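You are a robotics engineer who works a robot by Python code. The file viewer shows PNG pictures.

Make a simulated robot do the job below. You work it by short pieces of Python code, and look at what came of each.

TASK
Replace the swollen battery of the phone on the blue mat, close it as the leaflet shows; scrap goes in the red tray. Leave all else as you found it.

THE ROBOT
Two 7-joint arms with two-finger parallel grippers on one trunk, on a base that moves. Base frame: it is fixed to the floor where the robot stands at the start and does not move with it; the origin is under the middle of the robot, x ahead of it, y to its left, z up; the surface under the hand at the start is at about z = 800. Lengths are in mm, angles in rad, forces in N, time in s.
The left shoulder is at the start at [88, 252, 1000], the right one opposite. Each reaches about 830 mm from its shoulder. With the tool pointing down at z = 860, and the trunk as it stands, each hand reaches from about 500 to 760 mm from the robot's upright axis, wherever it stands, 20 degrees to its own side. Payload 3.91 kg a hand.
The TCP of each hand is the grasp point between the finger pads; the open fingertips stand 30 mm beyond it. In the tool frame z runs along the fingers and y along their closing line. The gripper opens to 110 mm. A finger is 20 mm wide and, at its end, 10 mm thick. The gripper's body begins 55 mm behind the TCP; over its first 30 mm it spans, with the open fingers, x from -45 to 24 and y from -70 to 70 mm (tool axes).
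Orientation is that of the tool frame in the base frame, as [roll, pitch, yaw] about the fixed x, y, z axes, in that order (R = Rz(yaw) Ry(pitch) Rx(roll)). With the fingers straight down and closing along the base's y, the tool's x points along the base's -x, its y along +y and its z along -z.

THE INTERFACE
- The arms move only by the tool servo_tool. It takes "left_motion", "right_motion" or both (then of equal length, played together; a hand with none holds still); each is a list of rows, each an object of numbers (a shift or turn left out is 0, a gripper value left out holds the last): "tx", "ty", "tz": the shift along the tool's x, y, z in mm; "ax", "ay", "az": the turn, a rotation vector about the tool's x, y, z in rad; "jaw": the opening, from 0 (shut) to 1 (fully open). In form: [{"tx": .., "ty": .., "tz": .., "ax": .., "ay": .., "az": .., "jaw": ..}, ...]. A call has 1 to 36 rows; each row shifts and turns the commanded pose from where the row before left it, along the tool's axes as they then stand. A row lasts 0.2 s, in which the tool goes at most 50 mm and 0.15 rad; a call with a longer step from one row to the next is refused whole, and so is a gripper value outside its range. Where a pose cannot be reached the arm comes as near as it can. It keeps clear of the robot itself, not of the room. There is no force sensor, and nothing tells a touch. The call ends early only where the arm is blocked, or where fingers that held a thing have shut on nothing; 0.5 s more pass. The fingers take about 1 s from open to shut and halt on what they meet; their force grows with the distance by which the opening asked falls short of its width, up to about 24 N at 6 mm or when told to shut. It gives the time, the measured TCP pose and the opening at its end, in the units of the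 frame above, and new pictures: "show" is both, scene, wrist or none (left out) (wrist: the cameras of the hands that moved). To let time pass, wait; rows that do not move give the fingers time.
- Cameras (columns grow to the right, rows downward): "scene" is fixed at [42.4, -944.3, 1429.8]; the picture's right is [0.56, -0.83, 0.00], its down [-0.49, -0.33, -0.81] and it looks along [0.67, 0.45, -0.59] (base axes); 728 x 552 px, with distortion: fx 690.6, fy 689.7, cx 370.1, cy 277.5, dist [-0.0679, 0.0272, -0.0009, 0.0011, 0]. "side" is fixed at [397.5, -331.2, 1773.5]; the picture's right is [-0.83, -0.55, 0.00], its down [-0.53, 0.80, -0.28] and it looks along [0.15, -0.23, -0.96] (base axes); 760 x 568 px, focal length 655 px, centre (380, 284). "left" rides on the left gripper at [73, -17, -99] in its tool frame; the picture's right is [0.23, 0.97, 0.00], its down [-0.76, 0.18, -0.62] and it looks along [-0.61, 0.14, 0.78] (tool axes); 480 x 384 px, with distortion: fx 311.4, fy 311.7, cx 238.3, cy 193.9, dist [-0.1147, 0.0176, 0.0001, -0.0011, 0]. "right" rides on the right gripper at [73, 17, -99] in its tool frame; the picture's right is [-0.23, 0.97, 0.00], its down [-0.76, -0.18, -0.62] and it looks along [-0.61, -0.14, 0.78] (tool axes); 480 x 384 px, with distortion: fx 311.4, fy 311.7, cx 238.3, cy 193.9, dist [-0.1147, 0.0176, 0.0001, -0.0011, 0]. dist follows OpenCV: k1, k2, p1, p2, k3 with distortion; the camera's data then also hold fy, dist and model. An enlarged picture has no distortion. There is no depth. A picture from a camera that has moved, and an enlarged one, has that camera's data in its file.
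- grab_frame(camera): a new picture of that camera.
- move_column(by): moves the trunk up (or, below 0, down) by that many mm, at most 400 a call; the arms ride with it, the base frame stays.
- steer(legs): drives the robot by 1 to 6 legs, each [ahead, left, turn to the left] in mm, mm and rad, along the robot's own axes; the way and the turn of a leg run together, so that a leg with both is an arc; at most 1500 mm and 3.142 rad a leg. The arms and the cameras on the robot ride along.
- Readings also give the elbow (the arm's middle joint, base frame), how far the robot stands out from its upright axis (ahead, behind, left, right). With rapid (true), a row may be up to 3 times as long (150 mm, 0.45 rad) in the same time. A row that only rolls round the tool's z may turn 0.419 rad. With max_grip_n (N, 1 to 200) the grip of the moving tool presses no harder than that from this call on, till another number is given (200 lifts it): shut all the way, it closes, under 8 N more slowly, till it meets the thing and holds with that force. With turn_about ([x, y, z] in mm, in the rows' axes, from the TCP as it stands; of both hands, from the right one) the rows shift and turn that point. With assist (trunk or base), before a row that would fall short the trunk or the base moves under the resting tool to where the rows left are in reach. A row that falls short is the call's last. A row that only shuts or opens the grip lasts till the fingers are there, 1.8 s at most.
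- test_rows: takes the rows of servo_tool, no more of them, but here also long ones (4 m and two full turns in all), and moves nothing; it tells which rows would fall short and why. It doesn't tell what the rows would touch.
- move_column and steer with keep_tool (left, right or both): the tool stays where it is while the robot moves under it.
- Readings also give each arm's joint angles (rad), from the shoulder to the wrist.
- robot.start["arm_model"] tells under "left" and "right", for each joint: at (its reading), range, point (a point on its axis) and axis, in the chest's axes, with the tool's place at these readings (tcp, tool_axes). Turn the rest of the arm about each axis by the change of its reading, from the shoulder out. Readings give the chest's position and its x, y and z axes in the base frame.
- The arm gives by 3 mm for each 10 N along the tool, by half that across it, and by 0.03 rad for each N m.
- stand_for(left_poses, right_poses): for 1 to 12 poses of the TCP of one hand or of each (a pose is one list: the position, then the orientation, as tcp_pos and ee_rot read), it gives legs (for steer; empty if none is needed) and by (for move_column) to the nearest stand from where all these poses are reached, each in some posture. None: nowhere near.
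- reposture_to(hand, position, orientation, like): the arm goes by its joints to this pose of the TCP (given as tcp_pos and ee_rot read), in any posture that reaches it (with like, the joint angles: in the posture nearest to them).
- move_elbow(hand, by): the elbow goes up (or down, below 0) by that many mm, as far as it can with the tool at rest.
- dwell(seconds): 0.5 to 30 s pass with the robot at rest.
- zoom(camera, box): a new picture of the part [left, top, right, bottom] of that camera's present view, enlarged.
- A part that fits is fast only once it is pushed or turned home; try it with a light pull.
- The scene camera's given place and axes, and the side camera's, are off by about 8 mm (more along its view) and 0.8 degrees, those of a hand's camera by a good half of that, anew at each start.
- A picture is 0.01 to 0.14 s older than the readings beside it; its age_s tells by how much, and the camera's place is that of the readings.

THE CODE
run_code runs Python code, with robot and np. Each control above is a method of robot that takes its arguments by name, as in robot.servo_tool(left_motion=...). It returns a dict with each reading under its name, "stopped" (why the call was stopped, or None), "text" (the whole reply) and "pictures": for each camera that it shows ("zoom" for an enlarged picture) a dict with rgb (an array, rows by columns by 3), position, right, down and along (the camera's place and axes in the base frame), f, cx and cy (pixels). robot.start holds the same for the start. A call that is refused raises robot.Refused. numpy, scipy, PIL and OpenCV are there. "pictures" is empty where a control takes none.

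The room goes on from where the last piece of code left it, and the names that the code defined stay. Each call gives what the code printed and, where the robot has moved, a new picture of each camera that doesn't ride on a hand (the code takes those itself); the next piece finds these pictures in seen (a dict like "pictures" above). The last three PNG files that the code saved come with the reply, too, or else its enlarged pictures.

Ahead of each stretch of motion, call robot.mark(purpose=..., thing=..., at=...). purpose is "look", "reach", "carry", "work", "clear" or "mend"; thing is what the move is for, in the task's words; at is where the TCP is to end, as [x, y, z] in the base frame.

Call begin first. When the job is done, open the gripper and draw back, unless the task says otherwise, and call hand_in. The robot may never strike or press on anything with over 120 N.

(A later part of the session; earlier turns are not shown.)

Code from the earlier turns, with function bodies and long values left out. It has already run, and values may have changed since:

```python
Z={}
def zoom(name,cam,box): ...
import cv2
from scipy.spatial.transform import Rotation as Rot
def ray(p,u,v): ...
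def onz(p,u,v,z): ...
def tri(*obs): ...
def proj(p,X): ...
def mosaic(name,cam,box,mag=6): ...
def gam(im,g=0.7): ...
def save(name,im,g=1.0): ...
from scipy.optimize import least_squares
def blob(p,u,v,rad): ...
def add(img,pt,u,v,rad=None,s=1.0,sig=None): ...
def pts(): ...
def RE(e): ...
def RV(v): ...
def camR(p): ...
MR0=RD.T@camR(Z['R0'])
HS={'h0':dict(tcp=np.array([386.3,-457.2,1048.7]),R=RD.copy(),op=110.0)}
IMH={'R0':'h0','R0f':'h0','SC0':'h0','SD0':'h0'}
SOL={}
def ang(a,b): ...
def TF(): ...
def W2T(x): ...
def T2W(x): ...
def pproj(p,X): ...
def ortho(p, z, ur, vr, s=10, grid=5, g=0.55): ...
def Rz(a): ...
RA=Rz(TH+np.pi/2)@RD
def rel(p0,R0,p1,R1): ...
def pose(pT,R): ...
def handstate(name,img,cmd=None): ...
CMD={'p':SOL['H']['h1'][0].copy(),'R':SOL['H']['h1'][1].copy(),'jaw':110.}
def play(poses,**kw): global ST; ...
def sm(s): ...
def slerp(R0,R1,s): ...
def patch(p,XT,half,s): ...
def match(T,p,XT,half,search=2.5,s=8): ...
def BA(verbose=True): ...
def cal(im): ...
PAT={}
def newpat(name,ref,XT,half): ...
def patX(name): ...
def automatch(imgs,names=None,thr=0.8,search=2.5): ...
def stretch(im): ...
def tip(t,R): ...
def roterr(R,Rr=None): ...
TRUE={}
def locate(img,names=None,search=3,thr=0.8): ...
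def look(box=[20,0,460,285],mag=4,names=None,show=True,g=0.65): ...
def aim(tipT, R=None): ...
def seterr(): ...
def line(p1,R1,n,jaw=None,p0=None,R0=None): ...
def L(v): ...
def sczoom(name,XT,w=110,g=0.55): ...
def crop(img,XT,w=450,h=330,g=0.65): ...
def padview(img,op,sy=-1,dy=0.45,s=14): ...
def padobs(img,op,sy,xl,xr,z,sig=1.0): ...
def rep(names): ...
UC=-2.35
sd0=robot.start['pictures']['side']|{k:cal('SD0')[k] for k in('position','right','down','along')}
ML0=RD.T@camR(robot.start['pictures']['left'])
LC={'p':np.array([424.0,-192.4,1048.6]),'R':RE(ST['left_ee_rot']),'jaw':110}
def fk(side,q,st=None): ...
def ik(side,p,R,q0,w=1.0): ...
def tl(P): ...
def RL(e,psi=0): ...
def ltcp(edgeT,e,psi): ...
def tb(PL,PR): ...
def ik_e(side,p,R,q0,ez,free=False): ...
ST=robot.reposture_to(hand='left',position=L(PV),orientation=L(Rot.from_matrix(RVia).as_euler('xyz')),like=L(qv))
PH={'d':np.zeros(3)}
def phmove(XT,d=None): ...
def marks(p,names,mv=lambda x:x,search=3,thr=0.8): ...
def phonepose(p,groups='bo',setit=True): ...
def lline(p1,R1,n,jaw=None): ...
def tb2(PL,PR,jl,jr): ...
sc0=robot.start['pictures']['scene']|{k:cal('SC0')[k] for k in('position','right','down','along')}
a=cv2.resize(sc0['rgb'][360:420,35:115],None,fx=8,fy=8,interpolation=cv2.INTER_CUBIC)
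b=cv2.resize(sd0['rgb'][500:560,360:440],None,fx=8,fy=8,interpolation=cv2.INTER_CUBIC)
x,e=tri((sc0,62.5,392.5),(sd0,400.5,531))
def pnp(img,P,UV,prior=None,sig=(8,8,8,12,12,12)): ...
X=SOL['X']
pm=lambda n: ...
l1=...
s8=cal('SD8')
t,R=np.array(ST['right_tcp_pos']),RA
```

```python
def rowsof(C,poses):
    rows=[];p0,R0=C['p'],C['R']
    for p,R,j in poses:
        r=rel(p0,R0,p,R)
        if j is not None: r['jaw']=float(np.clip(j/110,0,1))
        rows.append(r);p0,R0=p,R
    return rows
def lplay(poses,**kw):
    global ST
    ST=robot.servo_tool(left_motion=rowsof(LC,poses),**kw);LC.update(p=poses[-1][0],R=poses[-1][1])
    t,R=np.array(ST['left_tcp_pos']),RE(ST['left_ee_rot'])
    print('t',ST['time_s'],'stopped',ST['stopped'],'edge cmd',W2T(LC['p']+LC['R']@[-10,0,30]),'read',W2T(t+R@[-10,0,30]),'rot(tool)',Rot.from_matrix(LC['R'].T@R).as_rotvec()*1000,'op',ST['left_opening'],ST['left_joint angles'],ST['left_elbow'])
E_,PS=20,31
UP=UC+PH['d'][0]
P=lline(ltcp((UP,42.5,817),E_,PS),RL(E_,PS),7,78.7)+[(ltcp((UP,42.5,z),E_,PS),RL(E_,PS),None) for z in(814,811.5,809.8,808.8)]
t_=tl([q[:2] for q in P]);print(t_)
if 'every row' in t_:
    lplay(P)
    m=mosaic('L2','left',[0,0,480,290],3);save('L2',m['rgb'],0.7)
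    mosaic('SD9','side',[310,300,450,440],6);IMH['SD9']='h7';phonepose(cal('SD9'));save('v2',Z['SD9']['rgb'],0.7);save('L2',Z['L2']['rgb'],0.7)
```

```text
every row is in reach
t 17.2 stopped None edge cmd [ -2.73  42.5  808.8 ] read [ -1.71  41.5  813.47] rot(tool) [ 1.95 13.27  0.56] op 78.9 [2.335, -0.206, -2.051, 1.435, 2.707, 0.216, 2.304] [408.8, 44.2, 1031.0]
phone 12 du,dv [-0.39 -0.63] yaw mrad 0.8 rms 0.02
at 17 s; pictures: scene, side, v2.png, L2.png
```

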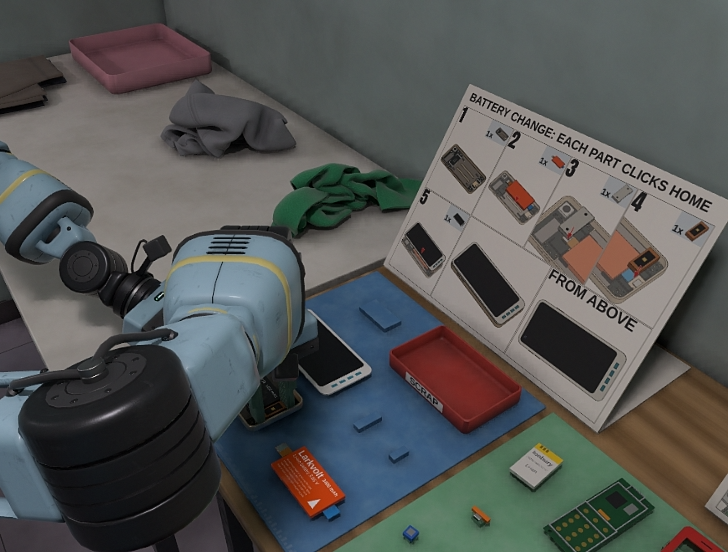

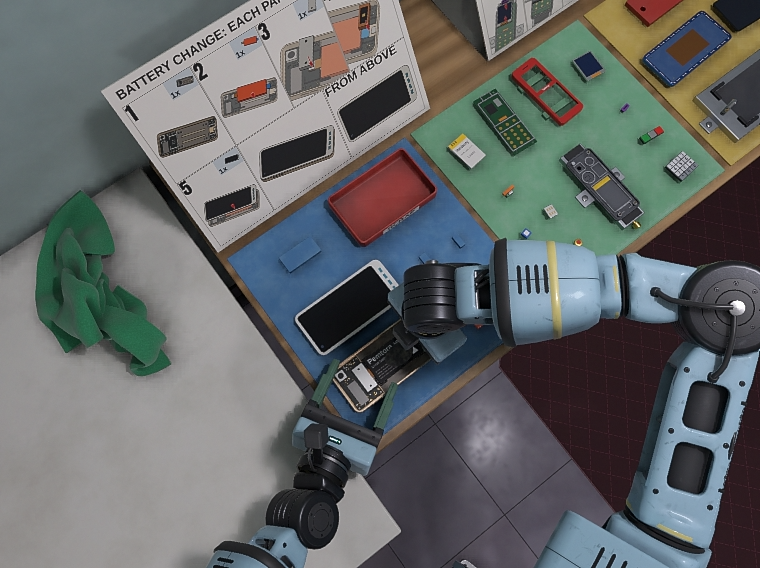

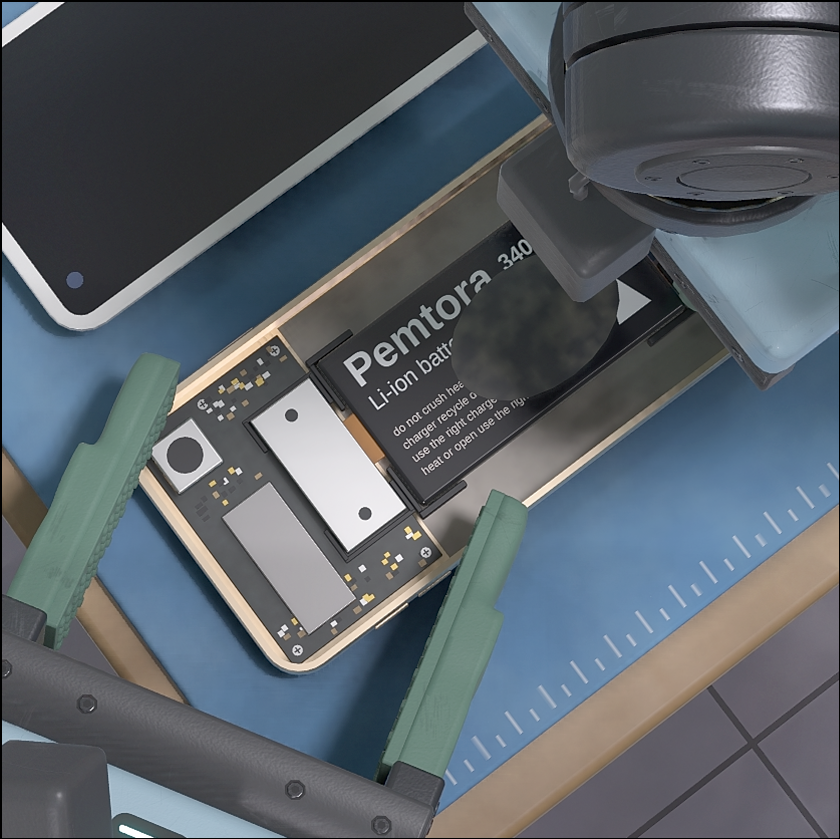

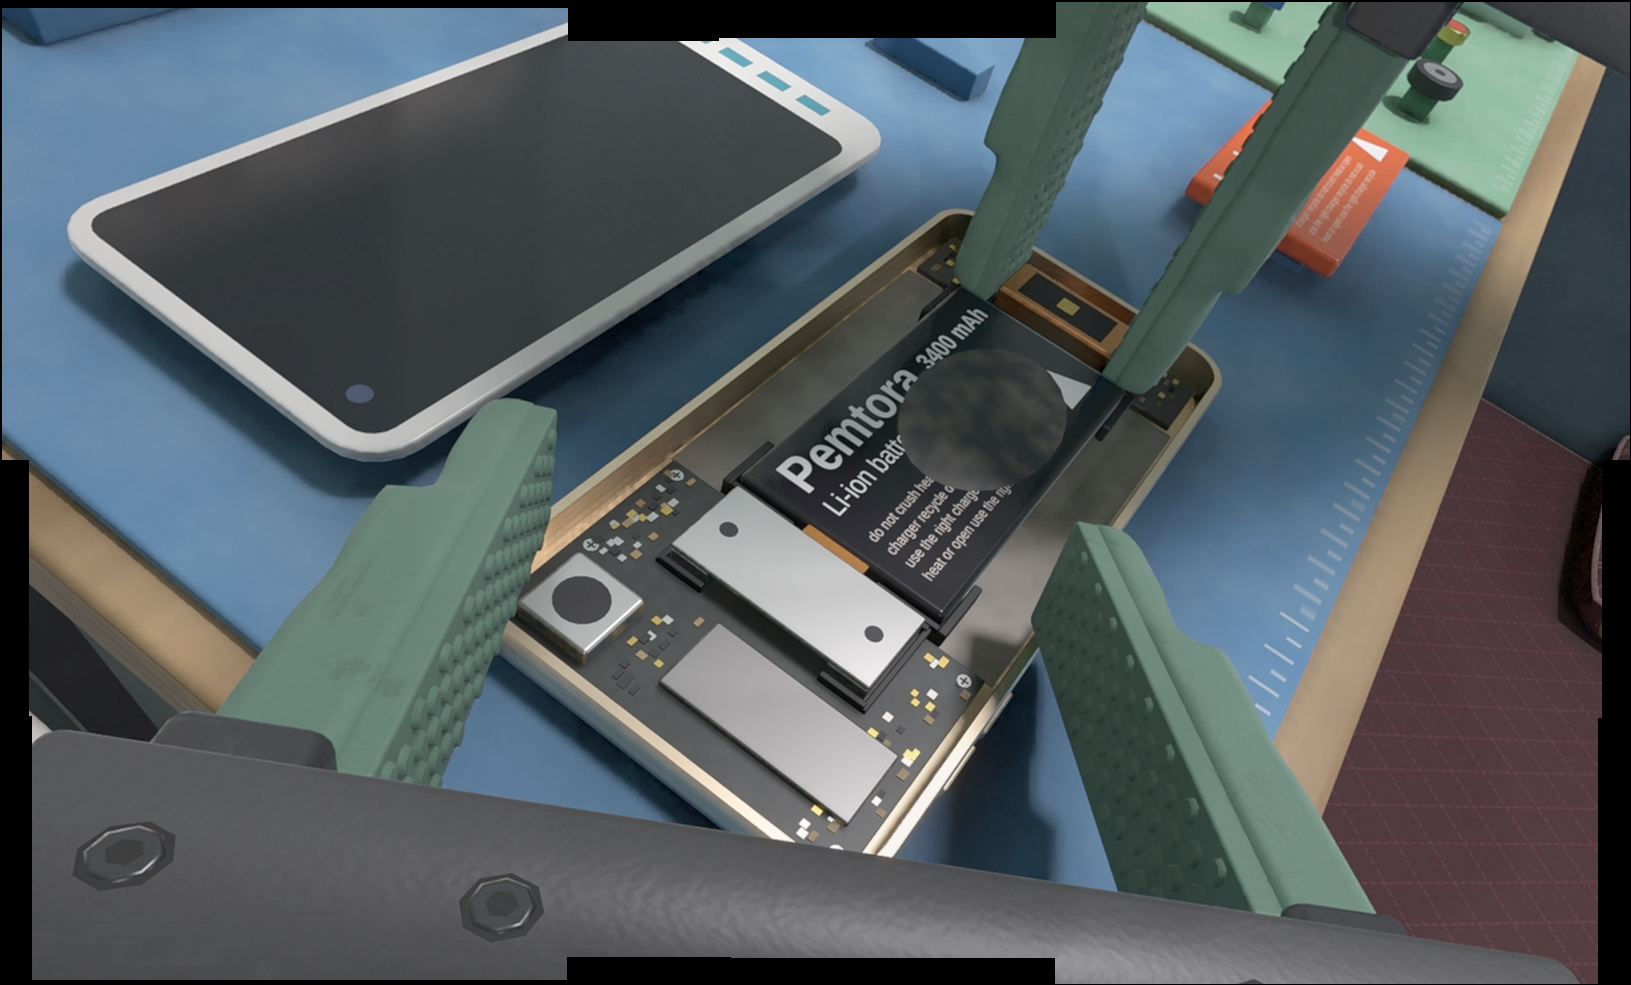

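```python
robot.mark(purpose='work',thing='speaker: pull it out of its seat',at=L(T2W([-2.8,-63,849])))
play(line(T2W([-2.9,-62.6,849.5]),CMD['R'],5))
GONE=set('bo')
im=look(show=False)
a=sczoom('SC10',[0,-60,815]);
m=mosaic('L3','left',[130,20,400,280],4)
save('v1',crop(im,[UC,-60,810]));save('v2',a);save('L3',m['rgb'],0.7)
```

```text
t 18.4 rows 5 stopped None cmd [ -2.9 -62.6 849.5] read [ -2.94 -62.68 850.1 ] rot err mrad [-4.75 -0.75 -4.59] op 29.4
cam-tcp [ -2.8  -62.33 849.96] read [ -2.94 -62.68 850.1 ] op 29.4
R8
marks ['r3', 'r4', 'd0', 'dt1', 'dt2', 'dt3'] err px [0.1 0.1 0.2 0.2 0.  0.1]
TRUE tcp [ -2.57 -62.41 850.23] tip [ -2.55 -62.53 820.23] rot [-4.09 -0.64 -1.36] true-cmd [0.33 0.19 0.73]
at 18 s; pictures: scene, side, v1.png, v2.png, L3.png
```

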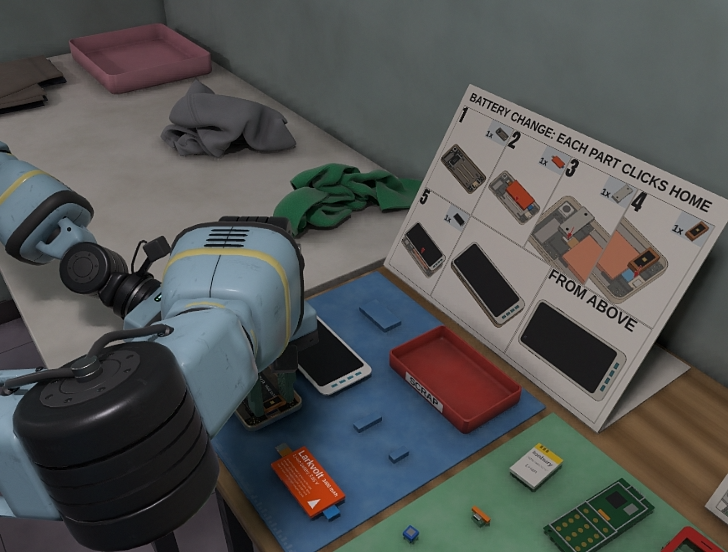

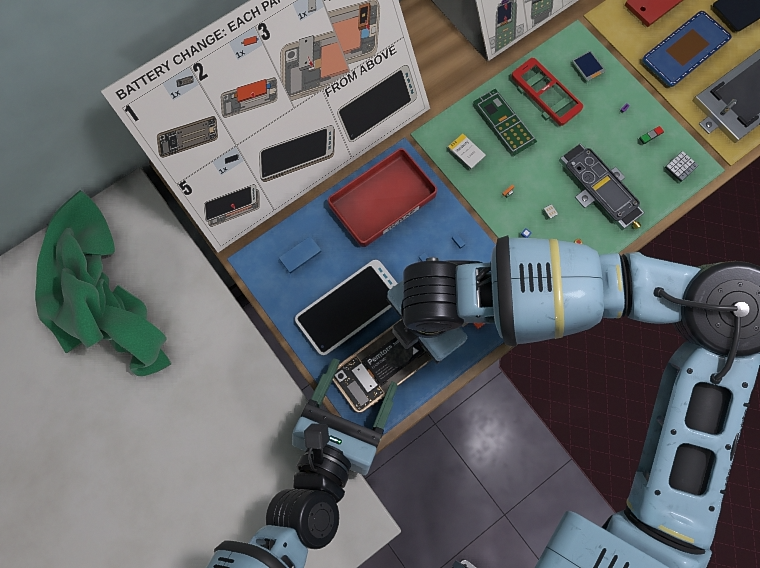

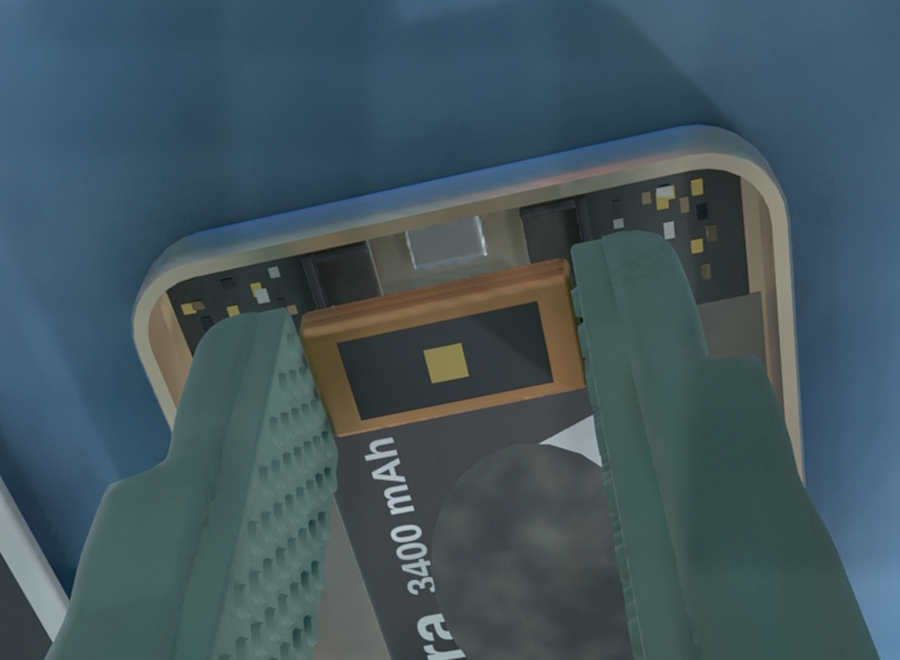

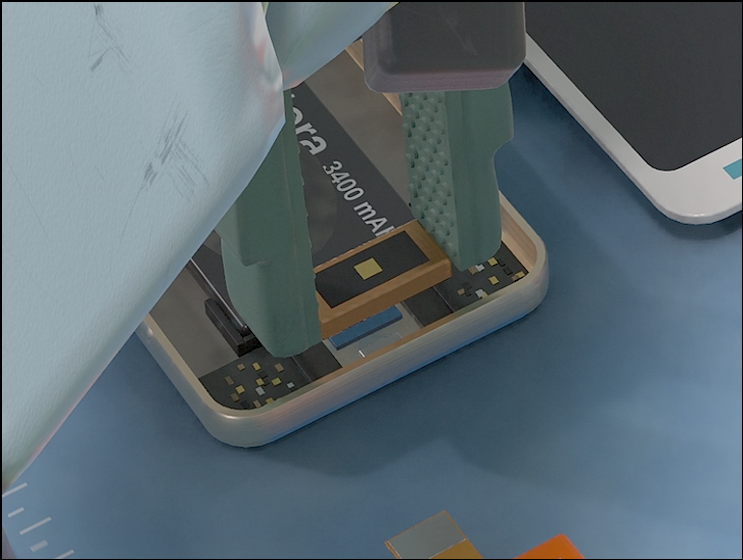

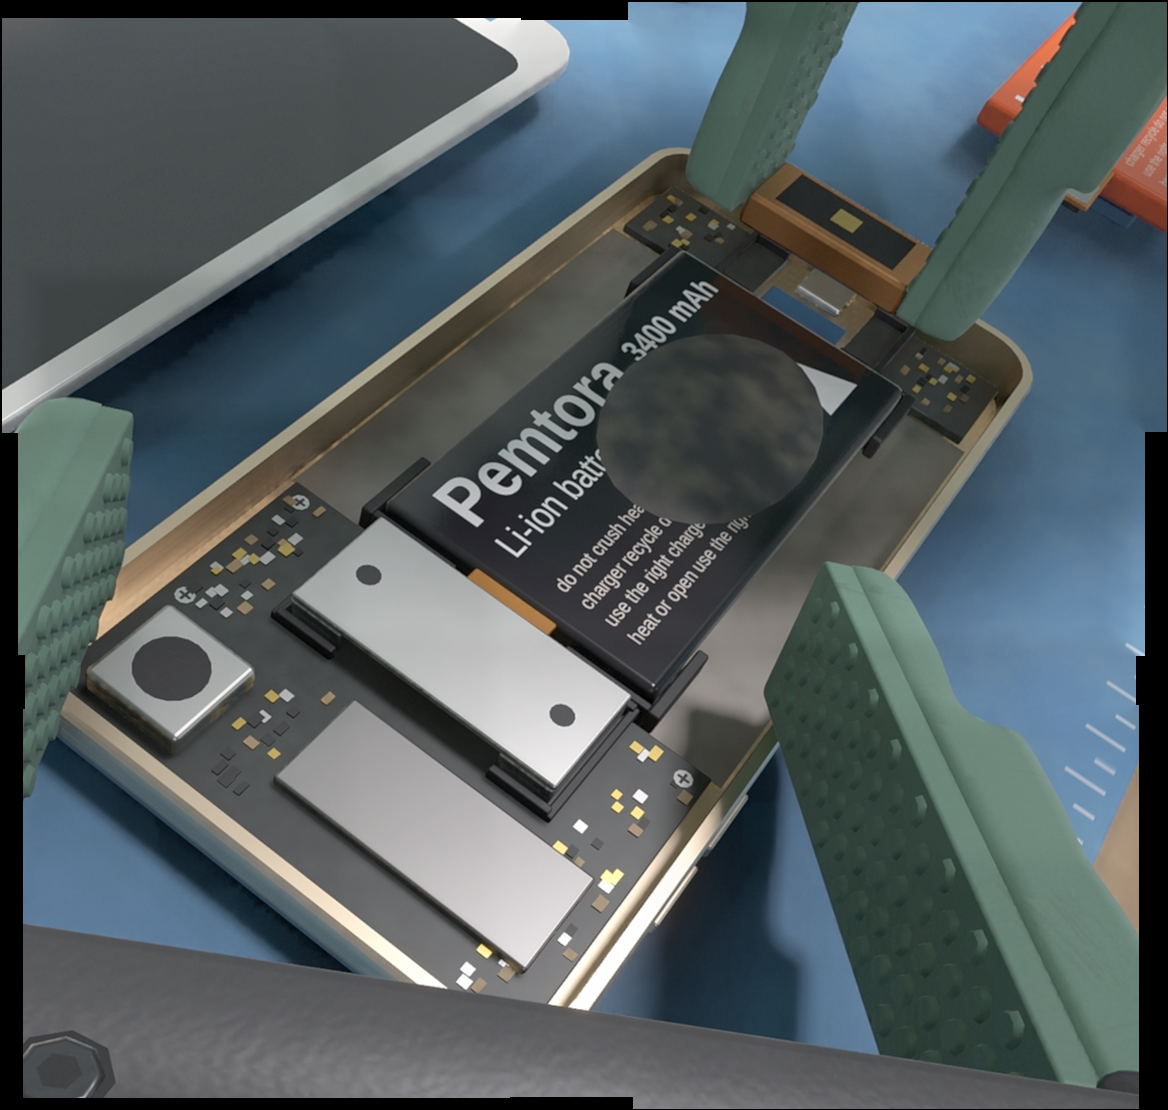

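```python
def sideview(p,axis,c,ar,zr,s=20,g=0.55):
    a=np.arange(ar[0],ar[1],1/s);zs=np.arange(zr[1],zr[0],-1/s);AA,ZZ=np.meshgrid(a,zs);C=np.full_like(AA,c)
    P=T2W(np.stack([AA,C,ZZ] if axis=='v' else [C,AA,ZZ],-1));uv=pproj(p,P).astype(np.float32)
    im=gam(cv2.remap(p['rgb'],uv[...,0],uv[...,1],cv2.INTER_CUBIC),g).copy()
    for z in np.arange(np.ceil(zr[0]),zr[1]):
        r=int(round((zr[1]-z)*s));cv2.putText(im,'%d'%z,(2,r+4),0,0.35,(255,255,0),1)
        for q in np.arange(np.ceil(ar[0]/5)*5,ar[1],5): cv2.circle(im,(int((q-ar[0])*s),r),1,(255,255,0),-1)
    for q in np.arange(np.ceil(ar[0]/5)*5,ar[1],5): cv2.putText(im,'%d'%q,(int((q-ar[0])*s)-8,12),0,0.35,(255,255,0),1)
    return im
gr=blob(Z['R8'],*pproj(cal('R8'),T2W([-2.5,-62.75,822.66])),20);gs=blob(Z['SC10'],368,269,10)
x,e=tri((cal('R8'),*gr),(cal('SC10'),*gs));print(W2T(x),e)
g=W2T(x)
save('v1',np.vstack([sideview(cal('SC10'),'v',g[1]-7,(-25,20),(812,826)),sideview(cal('R8'),'v',g[1]-7,(-25,20),(812,826))]))
for n in('sm','mid','big'): print(n,np.mean([W2T(X[n+c]) for c in('NL','NR','FL','FR')],0))
phonepose(cal('SC10'),setit=False);phonepose(cal('R8'),setit=False)
def tr(P,jaw=None):
    P=[(CMD['p'],CMD['R'])]+[q[:2] for q in P]
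    return robot.test_rows(right_motion=[rel(*P[i],*P[i+1])|({} if jaw is None else {'jaw':jaw/110}) for i in range(len(P)-1)])['text']
print(tr([(T2W(q),RA) for q in[(UC,-63,870),(UC,0,865),(UC,20,865),(UC,42,865),(UC,42,850),(UC,42,838),(UC,50,838),(UC,60,838),(UC,75,838),(UC,95,838)]],46))
```

```text
[ -2.39 -62.44 821.99] [0.048147478121458004, 0.04814747812146119]
sm [  80.01 -202.44  810.37]
mid [  80.06 -142.2   810.37]
big [210.27   7.57 810.33]
phone 5 du,dv [-0.96 -0.41] yaw mrad -7.1 rms 0.01
phone 6 du,dv [-1.01 -0.44] yaw mrad -6.9 rms 0.03
every row is in reach
at 18 s; pictures: scene, side, v1.png
```

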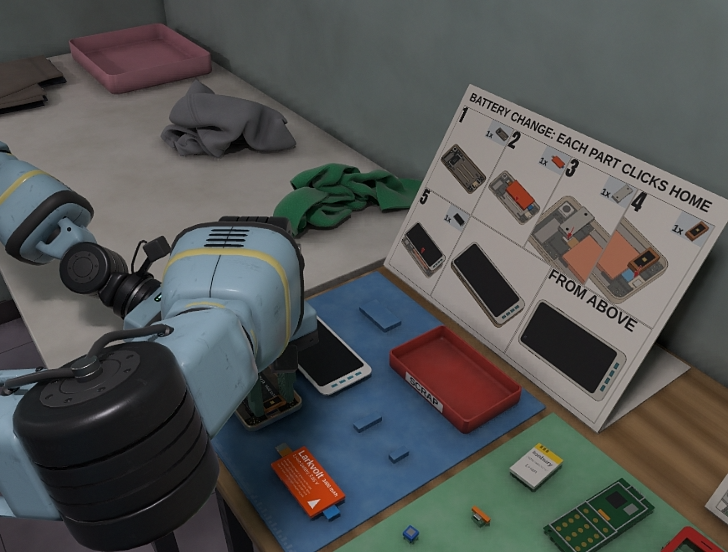

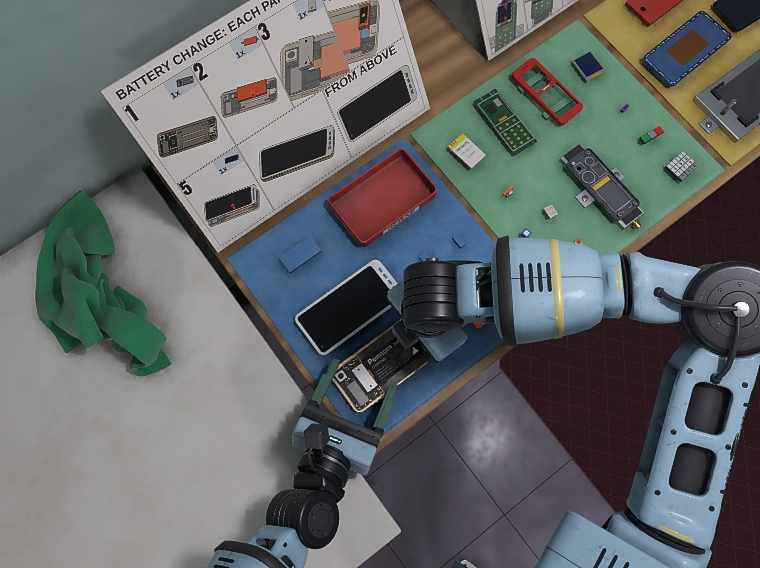

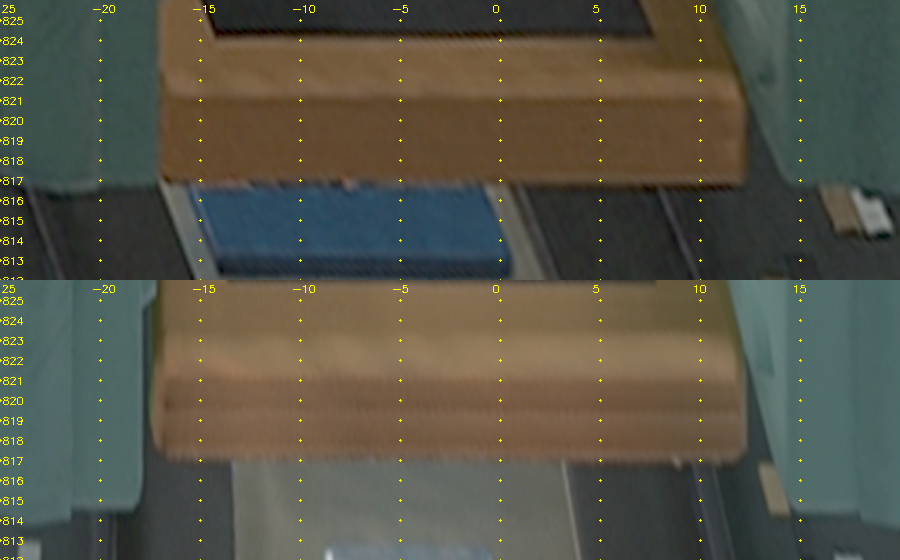

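```python
def arc(p1,R1,n,ztop,up=0.3,dn=0.4,h0=0.1,h1=0.8,jaw=None,jr=(0.2,0.6),C=None):
    C=C or CMD;p0,R0=C['p'],C['R'];out=[]
    for i in range(1,n+1):
        s=i/n;h=sm((s-h0)/(h1-h0));p=p0+(p1-p0)*h
        p[2]=p0[2]+(ztop-p0[2])*sm(s/up)+(p1[2]-ztop)*sm((s-(1-dn))/dn)
        j=None if jaw is None or s<=jr[0] else jaw[0]+(jaw[1]-jaw[0])*sm((s-jr[0])/(jr[1]-jr[0]))
        out.append((p,slerp(R0,R1,h),j))
    return out
RC=RV(TF()@np.array([3.5,0.3,2.8])/1000)@RA   # commanded orientation that comes out upright
robot.mark(purpose='carry',thing='speaker, to the small rest',at=L(T2W([80,-202.4,844.2])))
play(arc(T2W([79.6,-202.6,844.2]),RC,11,862,h0=0.0,h1=0.8,dn=0.45))
im=look(show=False)
a=sczoom('SC11',[80,-202,815]);save('v1',crop(im,[80,-202,812]));save('v2',a)
```

```text
t 20.8 rows 11 stopped None cmd [  79.6 -202.6  844.2] read [  77.99 -201.84  843.9 ] rot err mrad [-6.5  -1.89 -3.49] op 29.0
cam-tcp [  77.98 -203.12  845.13] read [  77.99 -201.84  843.9 ] op 29.0
R9
marks ['n0', 'n1', 'n2'] err px [0.1 0.  0.1]
TRUE tcp [  78.79 -202.86  844.44] tip [  78.81 -202.9   814.44] rot [-1.18 -0.62 -0.18] true-cmd [-0.81 -0.26  0.24]
at 21 s; pictures: scene, side, v1.png, v2.png
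```

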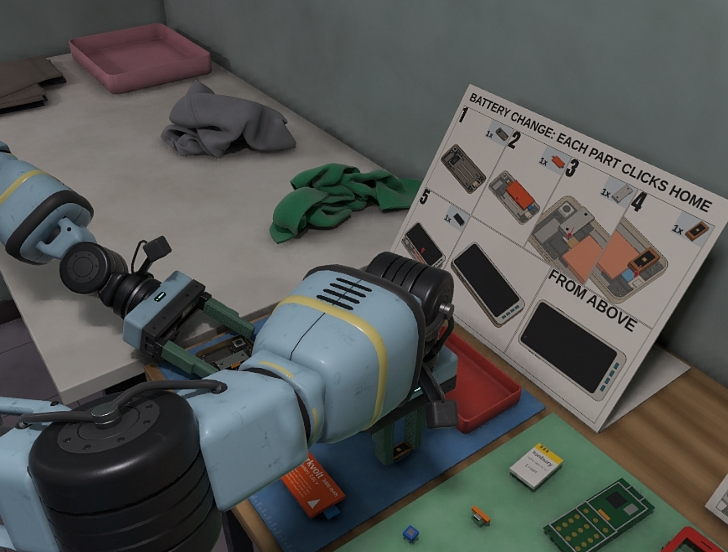

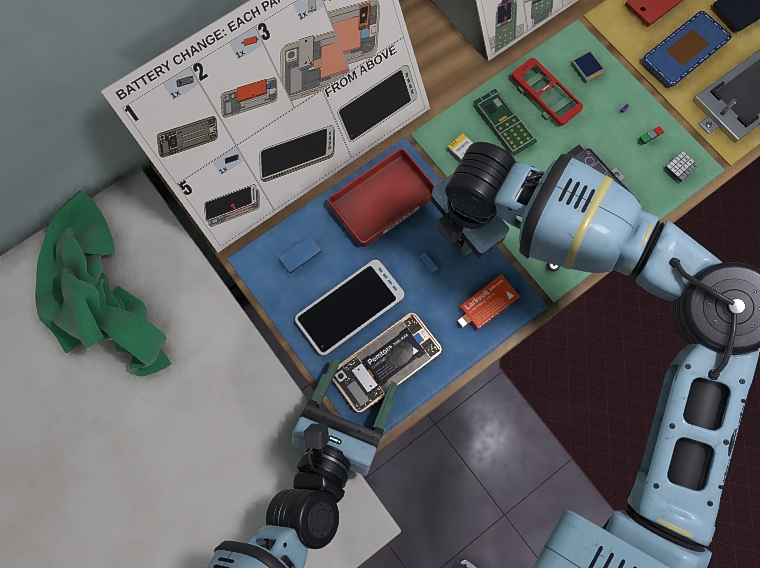

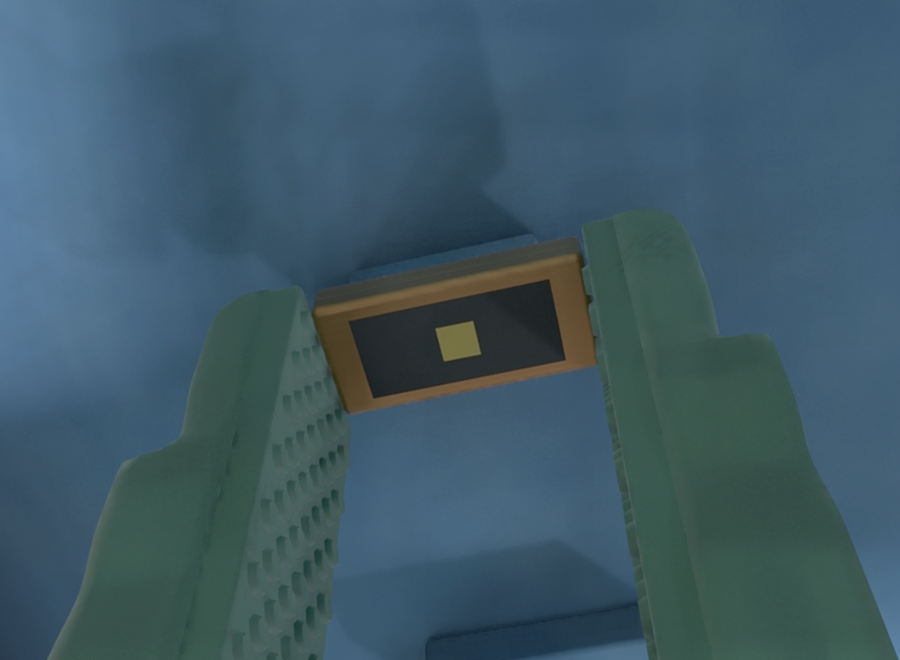

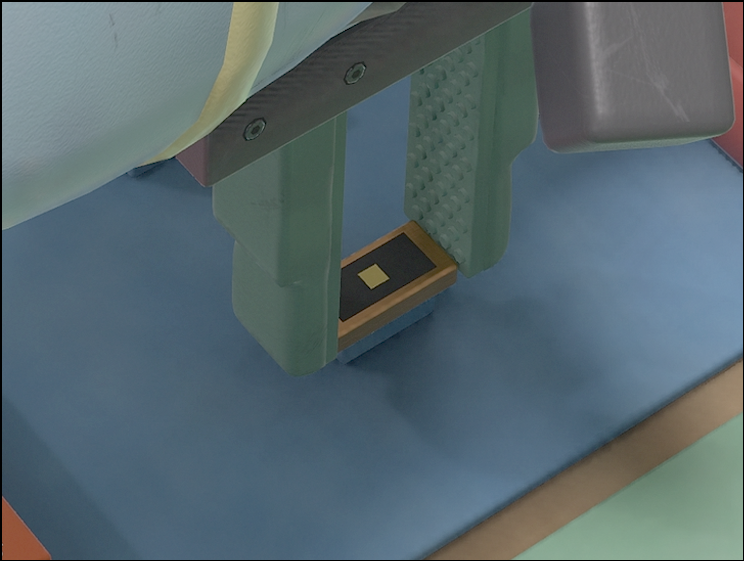

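```python
mosaic('SD11','side',[318,270,530,420],6);IMH['SD11']='h9';phonepose(cal('SD11'))
def boxes(side,t,R,op):
    B={}
    def add_(n,lo,hi,Rl=np.eye(3),o=np.zeros(3)):
        lo,hi=np.minimum(lo,hi),np.maximum(lo,hi);B[n]=(t+R@(o+Rl@((lo+hi)/2)),R@Rl,(hi-lo)/2)
    for s,n in((1,'p'),(-1,'m')):
        add_('tip'+n,[-10,s*op/2,10],[10,s*(op/2+10.5),31]);add_('fin'+n,[-10,s*op/2,-45],[10,s*(op/2+14.5),10]);add_('car'+n,[-13,s*op/2,-57],[13,s*(op/2+16),-43])
    add_('body',[-24,-65,-110],[24,65,-55]);add_('box',[-46,-18,-100],[-24,18,-59]);add_('neck',[-38,-38,-150],[38,38,-110]);add_('wrist',[-50,-50,-240],[50,50,-150])
    add_('cam',[-18,-16,-32],[18,16,4],MR0 if side=='right' else ML0,np.array([73,17 if side=='right' else -17,-99.]))
    return B
gq=np.linspace(-1,1,13);GRID=np.array([[a,b,c] for a in gq for b in gq for c in gq if max(abs(a),abs(b),abs(c))==1])
def bdist(A,B):
    d=[]
    for a,b in((A,B),(B,A)):
        P=(a[0]+(GRID*a[2])@a[1].T-b[0])@b[1];d.append(np.linalg.norm(np.maximum(abs(P)-b[2],0),axis=1).min())
    return min(d)
def clear(p,R,op,k=4):
    A=boxes('right',p,R,op);B=boxes('left',np.array(ST['left_tcp_pos']),RE(ST['left_ee_rot']),ST['left_opening'])
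    return sorted([(round(float(bdist(A[a],B[b])),1),a,b) for a in A for b in B])[:k]
PLATE=(W2T(X['hn'])+W2T(X['hf']))/2;pl=phmove(PLATE);print(pl)
for v,z in[(0,865),(20,865),(42,875),(42,865),(42,850),(42,839)]: print(v,z,clear(T2W([pl[0],v,z]),RA,46))
for v,z in[(-11,865),(-11,836)]: print(v,z,clear(T2W([pl[0],v,z]),RA,49))
save('v1',ortho(cal('SD11'),808,(-48,42),(-82,85),s=9,g=0.7))
```

```text
phone 18 du,dv [-1.05 -0.41] yaw mrad -7.1 rms 0.02
[ -3.    42.41 811.68]
0 865 [(3.1, 'tipp', 'tipp'), (21.2, 'tipp', 'finp'), (22.2, 'finp', 'tipp'), (25.5, 'finp', 'finp')]
20 865 [(0.0, 'tipp', 'tipp'), (5.2, 'tipp', 'finp'), (16.5, 'finp', 'finp'), (16.9, 'finp', 'tipp')]
42 875 [(7.6, 'tipp', 'finp'), (7.6, 'tipp', 'tipp'), (13.3, 'tipm', 'tipm'), (21.2, 'tipm', 'finm')]
42 865 [(4.2, 'tipp', 'tipp'), (4.9, 'tipp', 'finp'), (7.1, 'tipm', 'tipm'), (14.4, 'finp', 'finp')]
42 850 [(2.0, 'finp', 'finp'), (2.0, 'finp', 'tipp'), (4.1, 'tipp', 'tipp'), (4.9, 'tipp', 'finp')]
42 839 [(0.8, 'finp', 'tipp'), (0.9, 'finp', 'finp'), (4.1, 'finm', 'tipm'), (4.1, 'tipp', 'tipp')]
-11 865 [(11.0, 'tipp', 'tipp'), (26.0, 'finp', 'tipp'), (29.8, 'tipp', 'finp'), (32.6, 'finp', 'finp')]
-11 836 [(10.4, 'finp', 'tipp'), (11.7, 'tipp', 'tipp'), (27.9, 'finp', 'finp'), (32.1, 'tipp', 'finp')]
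at 21 s; pictures: v1.png
```

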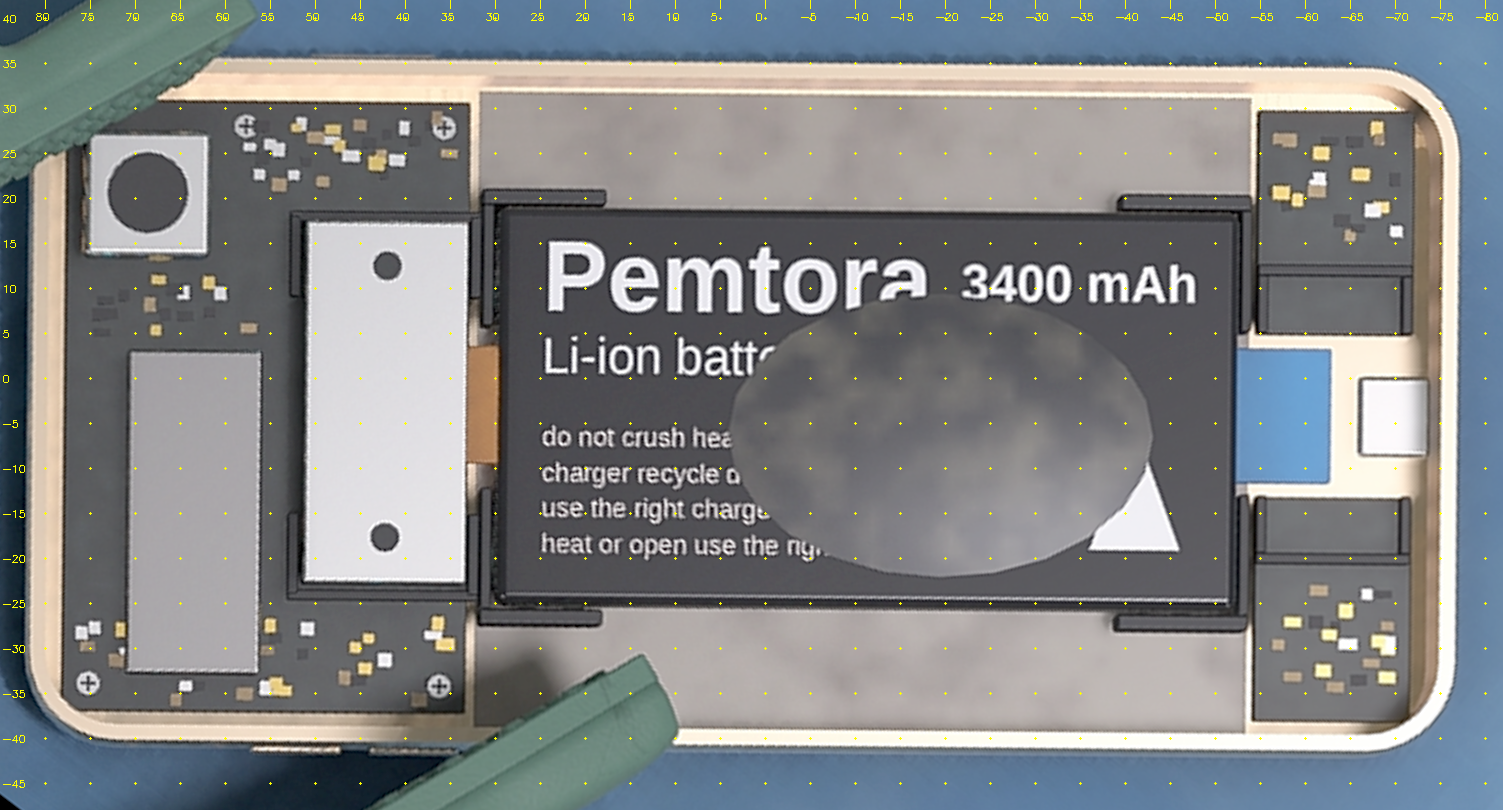

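```python
def markset(p,groups,search,thr=0.8):
    M=marks(p,[n for n in PAT if n[0] in groups and n[0] in 'bow'],phmove,search,thr);P=[T2W(phmove(W2T(SOL['X'][n]))) for n,_ in M]
    M2=marks(p,[n for n in PAT if n[0] in groups and n[0] not in 'bow'],search=search,thr=thr);P+=[SOL['X'][n] for n,_ in M2]
    return M+M2,np.array(P)
GROUPS='bordn'
def locate(img,names=None,search=3,thr=0.8):
    h=IMH[img];t0,R0=HS[h]['tcp'],HS[h]['R'];SOL['H'][h]=(t0,R0)
    for it in range(2):
        p=cal(img);M,P=markset(p,names or GROUPS,search if it==0 else 1.0)
        if not M: print('no marks');TRUE.update(p=t0,R=R0);return
        UV=np.array([u for _,u in M])
        def res(x):
            t=t0+x[:3];R=RV(x[3:]/1000)@R0;c=(P-t-R@SOL['MT'])@(R@SOL['MR'])
            return np.concatenate([((p['f']*c[:,:2]/c[:,2:]+[p['cx'],p['cy']]-UV)/0.4).ravel(),x/np.array([1,1,1,1.,1.,1.])])
        x=least_squares(res,np.zeros(6),loss='soft_l1').x
        SOL['H'][h]=(t0+x[:3],RV(x[3:]/1000)@R0)
    e=np.linalg.norm(res(x)[:-6].reshape(-1,2),axis=1)*0.4
    t,R=SOL['H'][h];TRUE.update(p=t,R=R)
    print('marks',' '.join('%s:%.1f'%(n,ee) for (n,_),ee in zip(M,e)))
    print('TRUE tcp',W2T(t),'tip',W2T(tip(t,R)),'rot',roterr(R),'true-cmd',W2T(t)-W2T(CMD['p']),roterr(R,CMD['R']))
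LM={'R':RE([3.126,-1.293,-1.319]).T@camR(l1),'t':RE([3.126,-1.293,-1.319]).T@(l1['position']-np.array([472.8,-386.5,890.5]))}
def llook(name,box=[60,10,400,280],mag=4,groups=None):
    p=dict(mosaic(name,'left',box,mag));t,R=np.array(ST['left_tcp_pos']),RE(ST['left_ee_rot']);pr=(t+R@LM['t'],R@LM['R'])
    p.update(position=pr[0],right=pr[1][:,0],down=pr[1][:,1],along=pr[1][:,2])
    for sr in(3,1):
        M,P=markset(p,groups or GROUPS,sr);p=pnp(name,P,[u for _,u in M],pr,(2,2,2,4,4,4))
    Z[name+'c']=p;return p
robot.mark(purpose='clear',thing='speaker on its rest',at=L(T2W([79.6,-202.6,860])))
play([(CMD['p'],CMD['R'],44.6)])
RP=Rz(PH['d'][2])
robot.mark(purpose='reach',thing='cover plate over the battery plug',at=L(T2W([pl[0],pl[1]+0.8,839.5])))
play(arc(T2W([pl[0],pl[1]+0.8,874]),RP@RC,12,885,up=0.4,dn=0.2,h0=0.1,h1=0.92))
im=look(show=False);lc=llook('L4')
save('v1',crop(im,[UC,42,820],550,420));save('L4',lc['rgb'],0.7)
```

```text
t 21.5 rows 1 stopped None cmd [  79.6 -202.6  844.2] read [  77.47 -202.77  842.3 ] rot err mrad [-5.49 -4.9  -2.49] op 44.4
t 24.3 rows 12 stopped None cmd [ -3.    43.21 874.  ] read [ -3.03  43.27 873.1 ] rot err mrad [-5.51 -4.87  3.63] op 44.4
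cam-tcp [ -3.54  42.29 874.41] read [ -3.03  43.27 873.1 ] op 44.4
R10
marks b4:0.2 b5:0.3 b6:0.3 b7:0.3 b8:0.2 b11:0.3 o2:0.2 o3:0.6 o4:0.2 o5:0.2 r2:1.9 d2:4.5 d3:0.2
TRUE tcp [ -3.13  43.47 873.63] tip [ -3.03  43.43 843.63] rot [-1.4  -3.39 -0.76] true-cmd [-0.14  0.26 -0.37] [-4.91 -3.67  3.56]
pnp 15 [ 0.49 -0.13 -0.88 -4.55  5.28  2.11] rms px 0.15
pnp 15 [ 0.45 -0.11 -0.9  -4.66  5.11  2.26] rms px 0.21
at 24 s; pictures: scene, side, v1.png, L4.png
```

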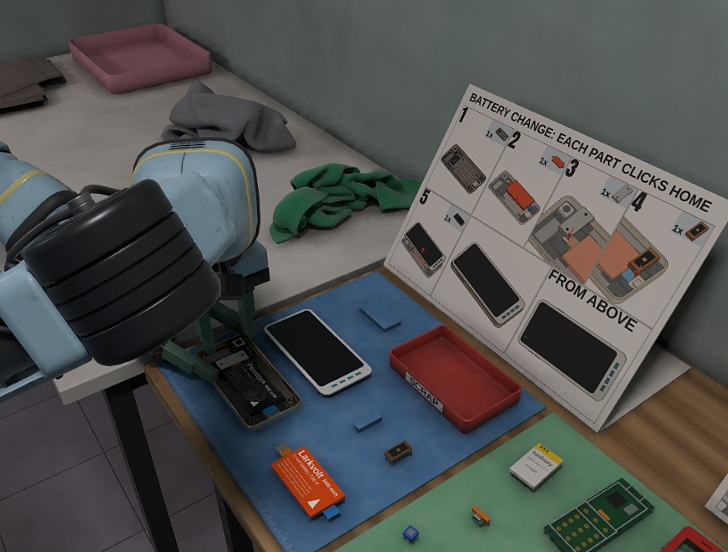

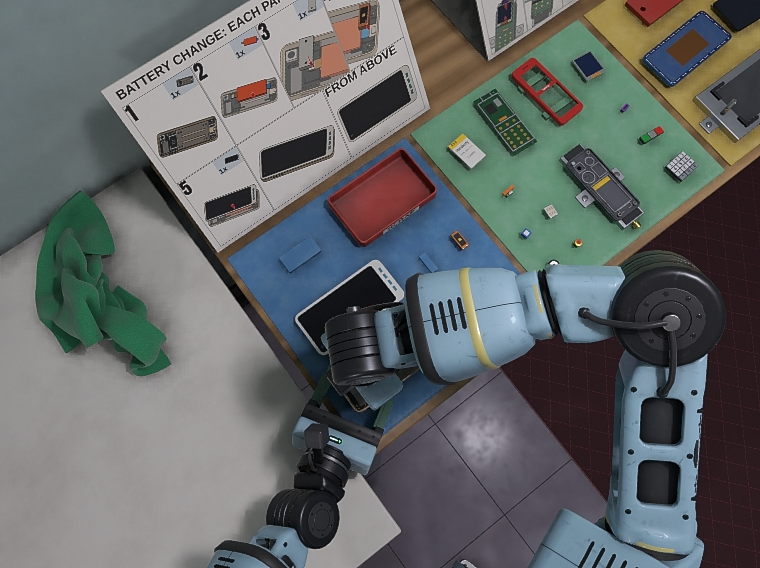

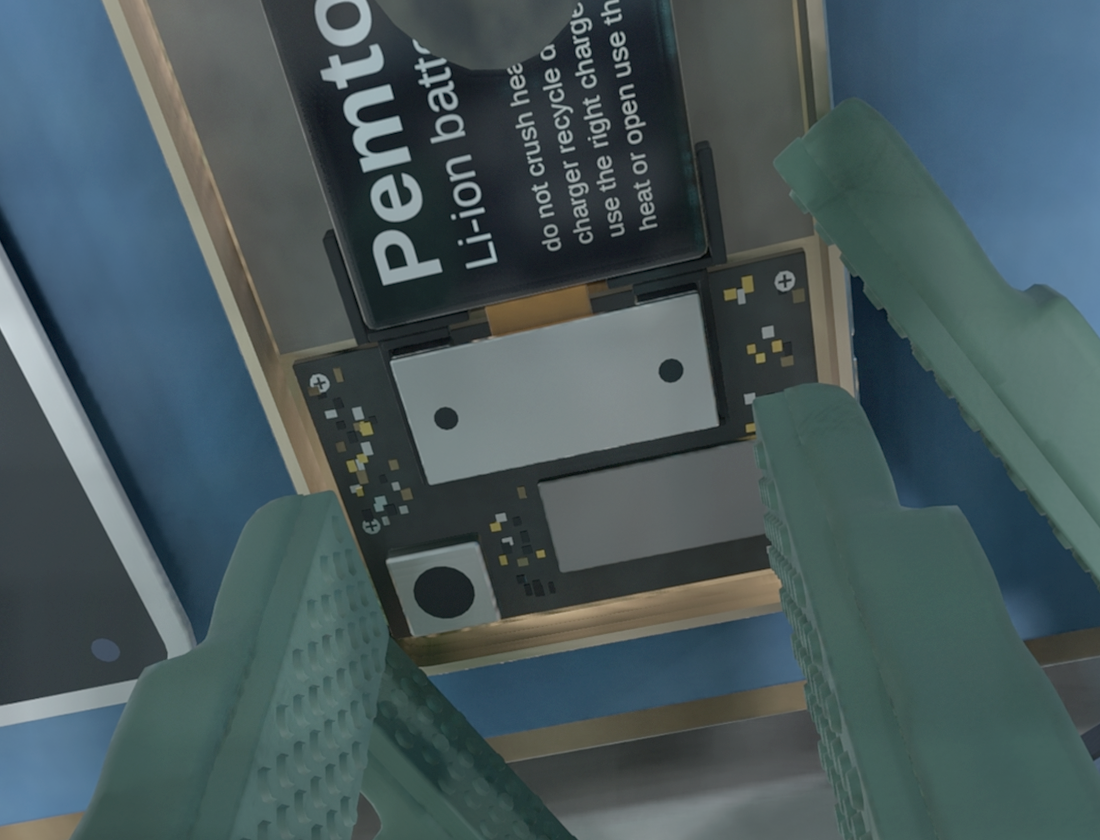

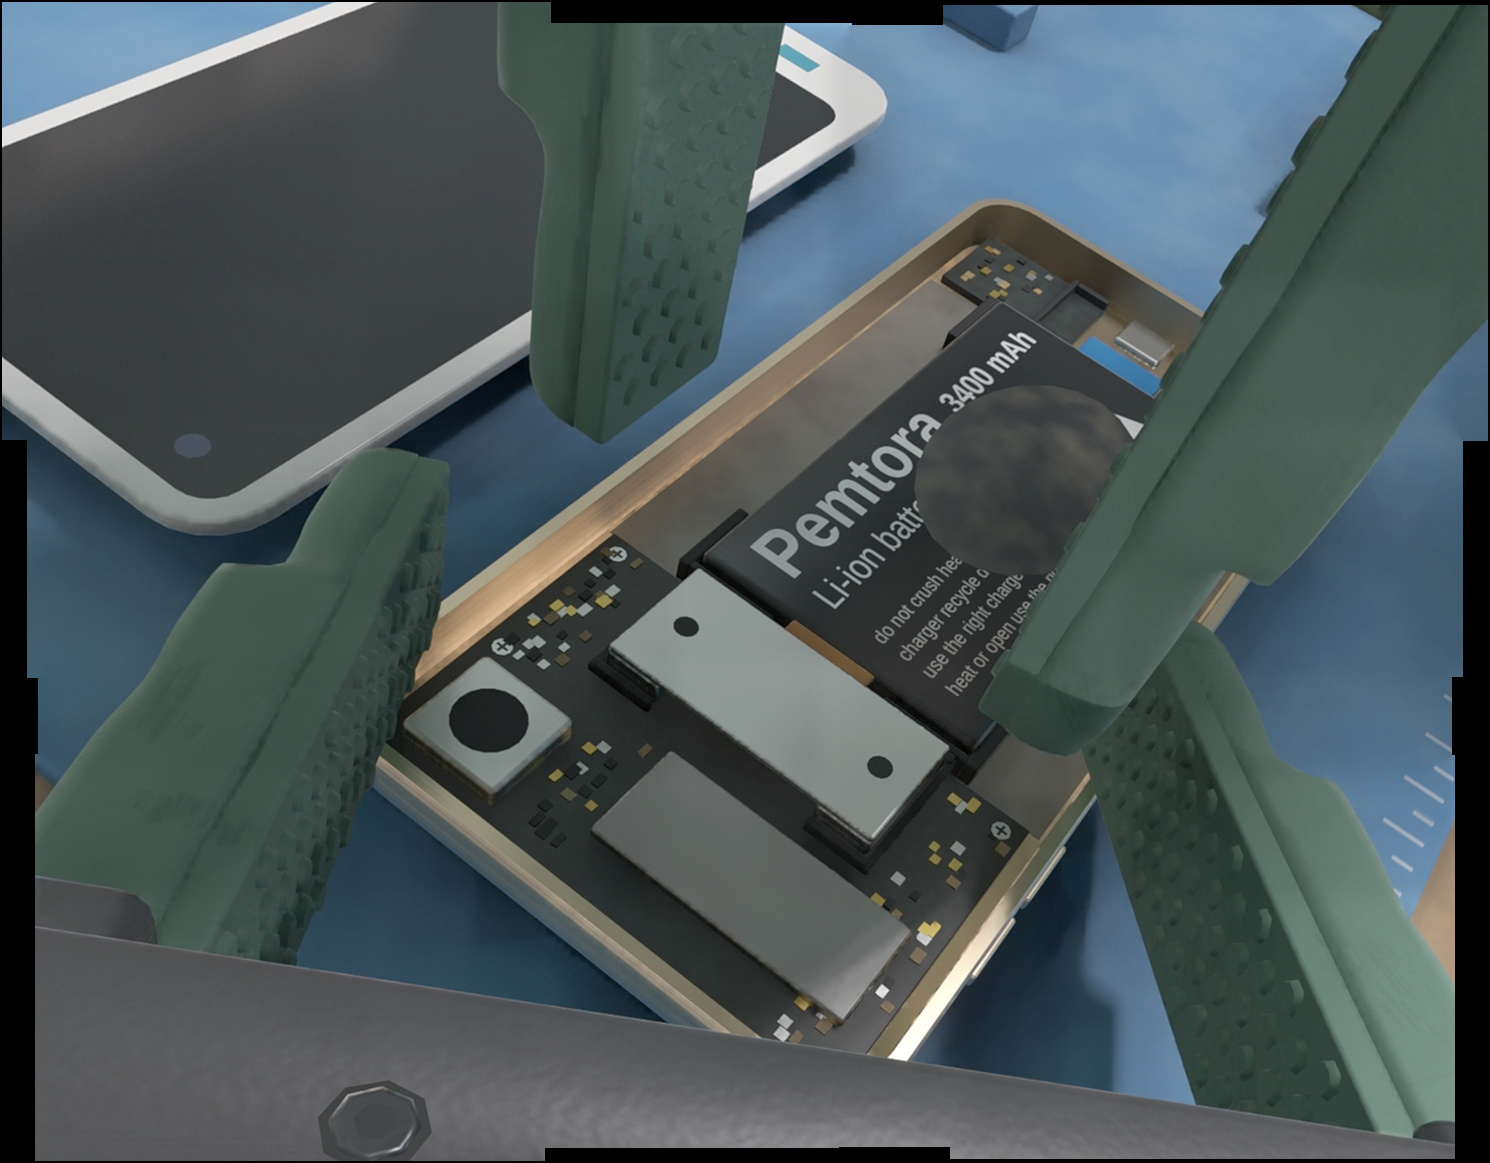

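```python
t,R=SOL['H']['h10']
for q,x in(((602,445),-9.75),((717.5,359),9.75)):
    f=t+R@[x,-(22.2+0.64),30];y,e=tri((lc,*q),(cal('R10'),*pproj(cal('R10'),f)));print(R.T@(y-t),e)
seterr();p,R=aim([pl[0],pl[1]+0.7,809.4],RP@RA)
print(clear(T2W([pl[0],pl[1]+0.7,839.4]),RP@RA,44.4,8))
play(line(p,R,7))
im=look(show=False);lc=llook('L5')
save('v1',crop(im,[UC,42,812],550,420));save('L5',lc['rgb'],0.7)
```

```text
[ -9.96 -22.9   30.38] [0.05665601664298969, 0.05665601664310338]
[  9.55 -22.95  30.46] [0.03287082976136844, 0.03287082976156027]
[(1.4, 'finp', 'tipp'), (1.5, 'finp', 'finp'), (4.5, 'finm', 'tipm'), (4.7, 'tipp', 'tipp'), (6.4, 'tipp', 'finp'), (7.9, 'tipm', 'tipm'), (20.0, 'finm', 'finm'), (22.1, 'tipm', 'finm')]
t 26.0 rows 7 stopped None cmd [ -2.86  42.85 839.77] read [ -3.28  43.4  840.  ] rot err mrad [-1.87  0.89  2.  ] op 44.4
cam-tcp [ -4.07  43.54 839.63] read [ -3.28  43.4  840.  ] op 44.4
R11
marks b11:0.7 o2:0.2 o3:0.5 o4:0.3 o5:0.1 r2:3.3 r3:0.2
TRUE tcp [ -3.29  43.38 839.83] tip [ -3.42  43.5  809.83] rot [  4.12   4.17 -10.38] true-cmd [-0.43  0.53  0.06] [-0.77  0.48  0.31]
pnp 10 [ 0.66 -0.14 -0.98 -4.86  5.68  1.88] rms px 0.12
pnp 10 [ 0.68 -0.15 -0.96 -4.72  5.88  1.89] rms px 0.12
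at 26 s; pictures: scene, side, v1.png, L5.png
```

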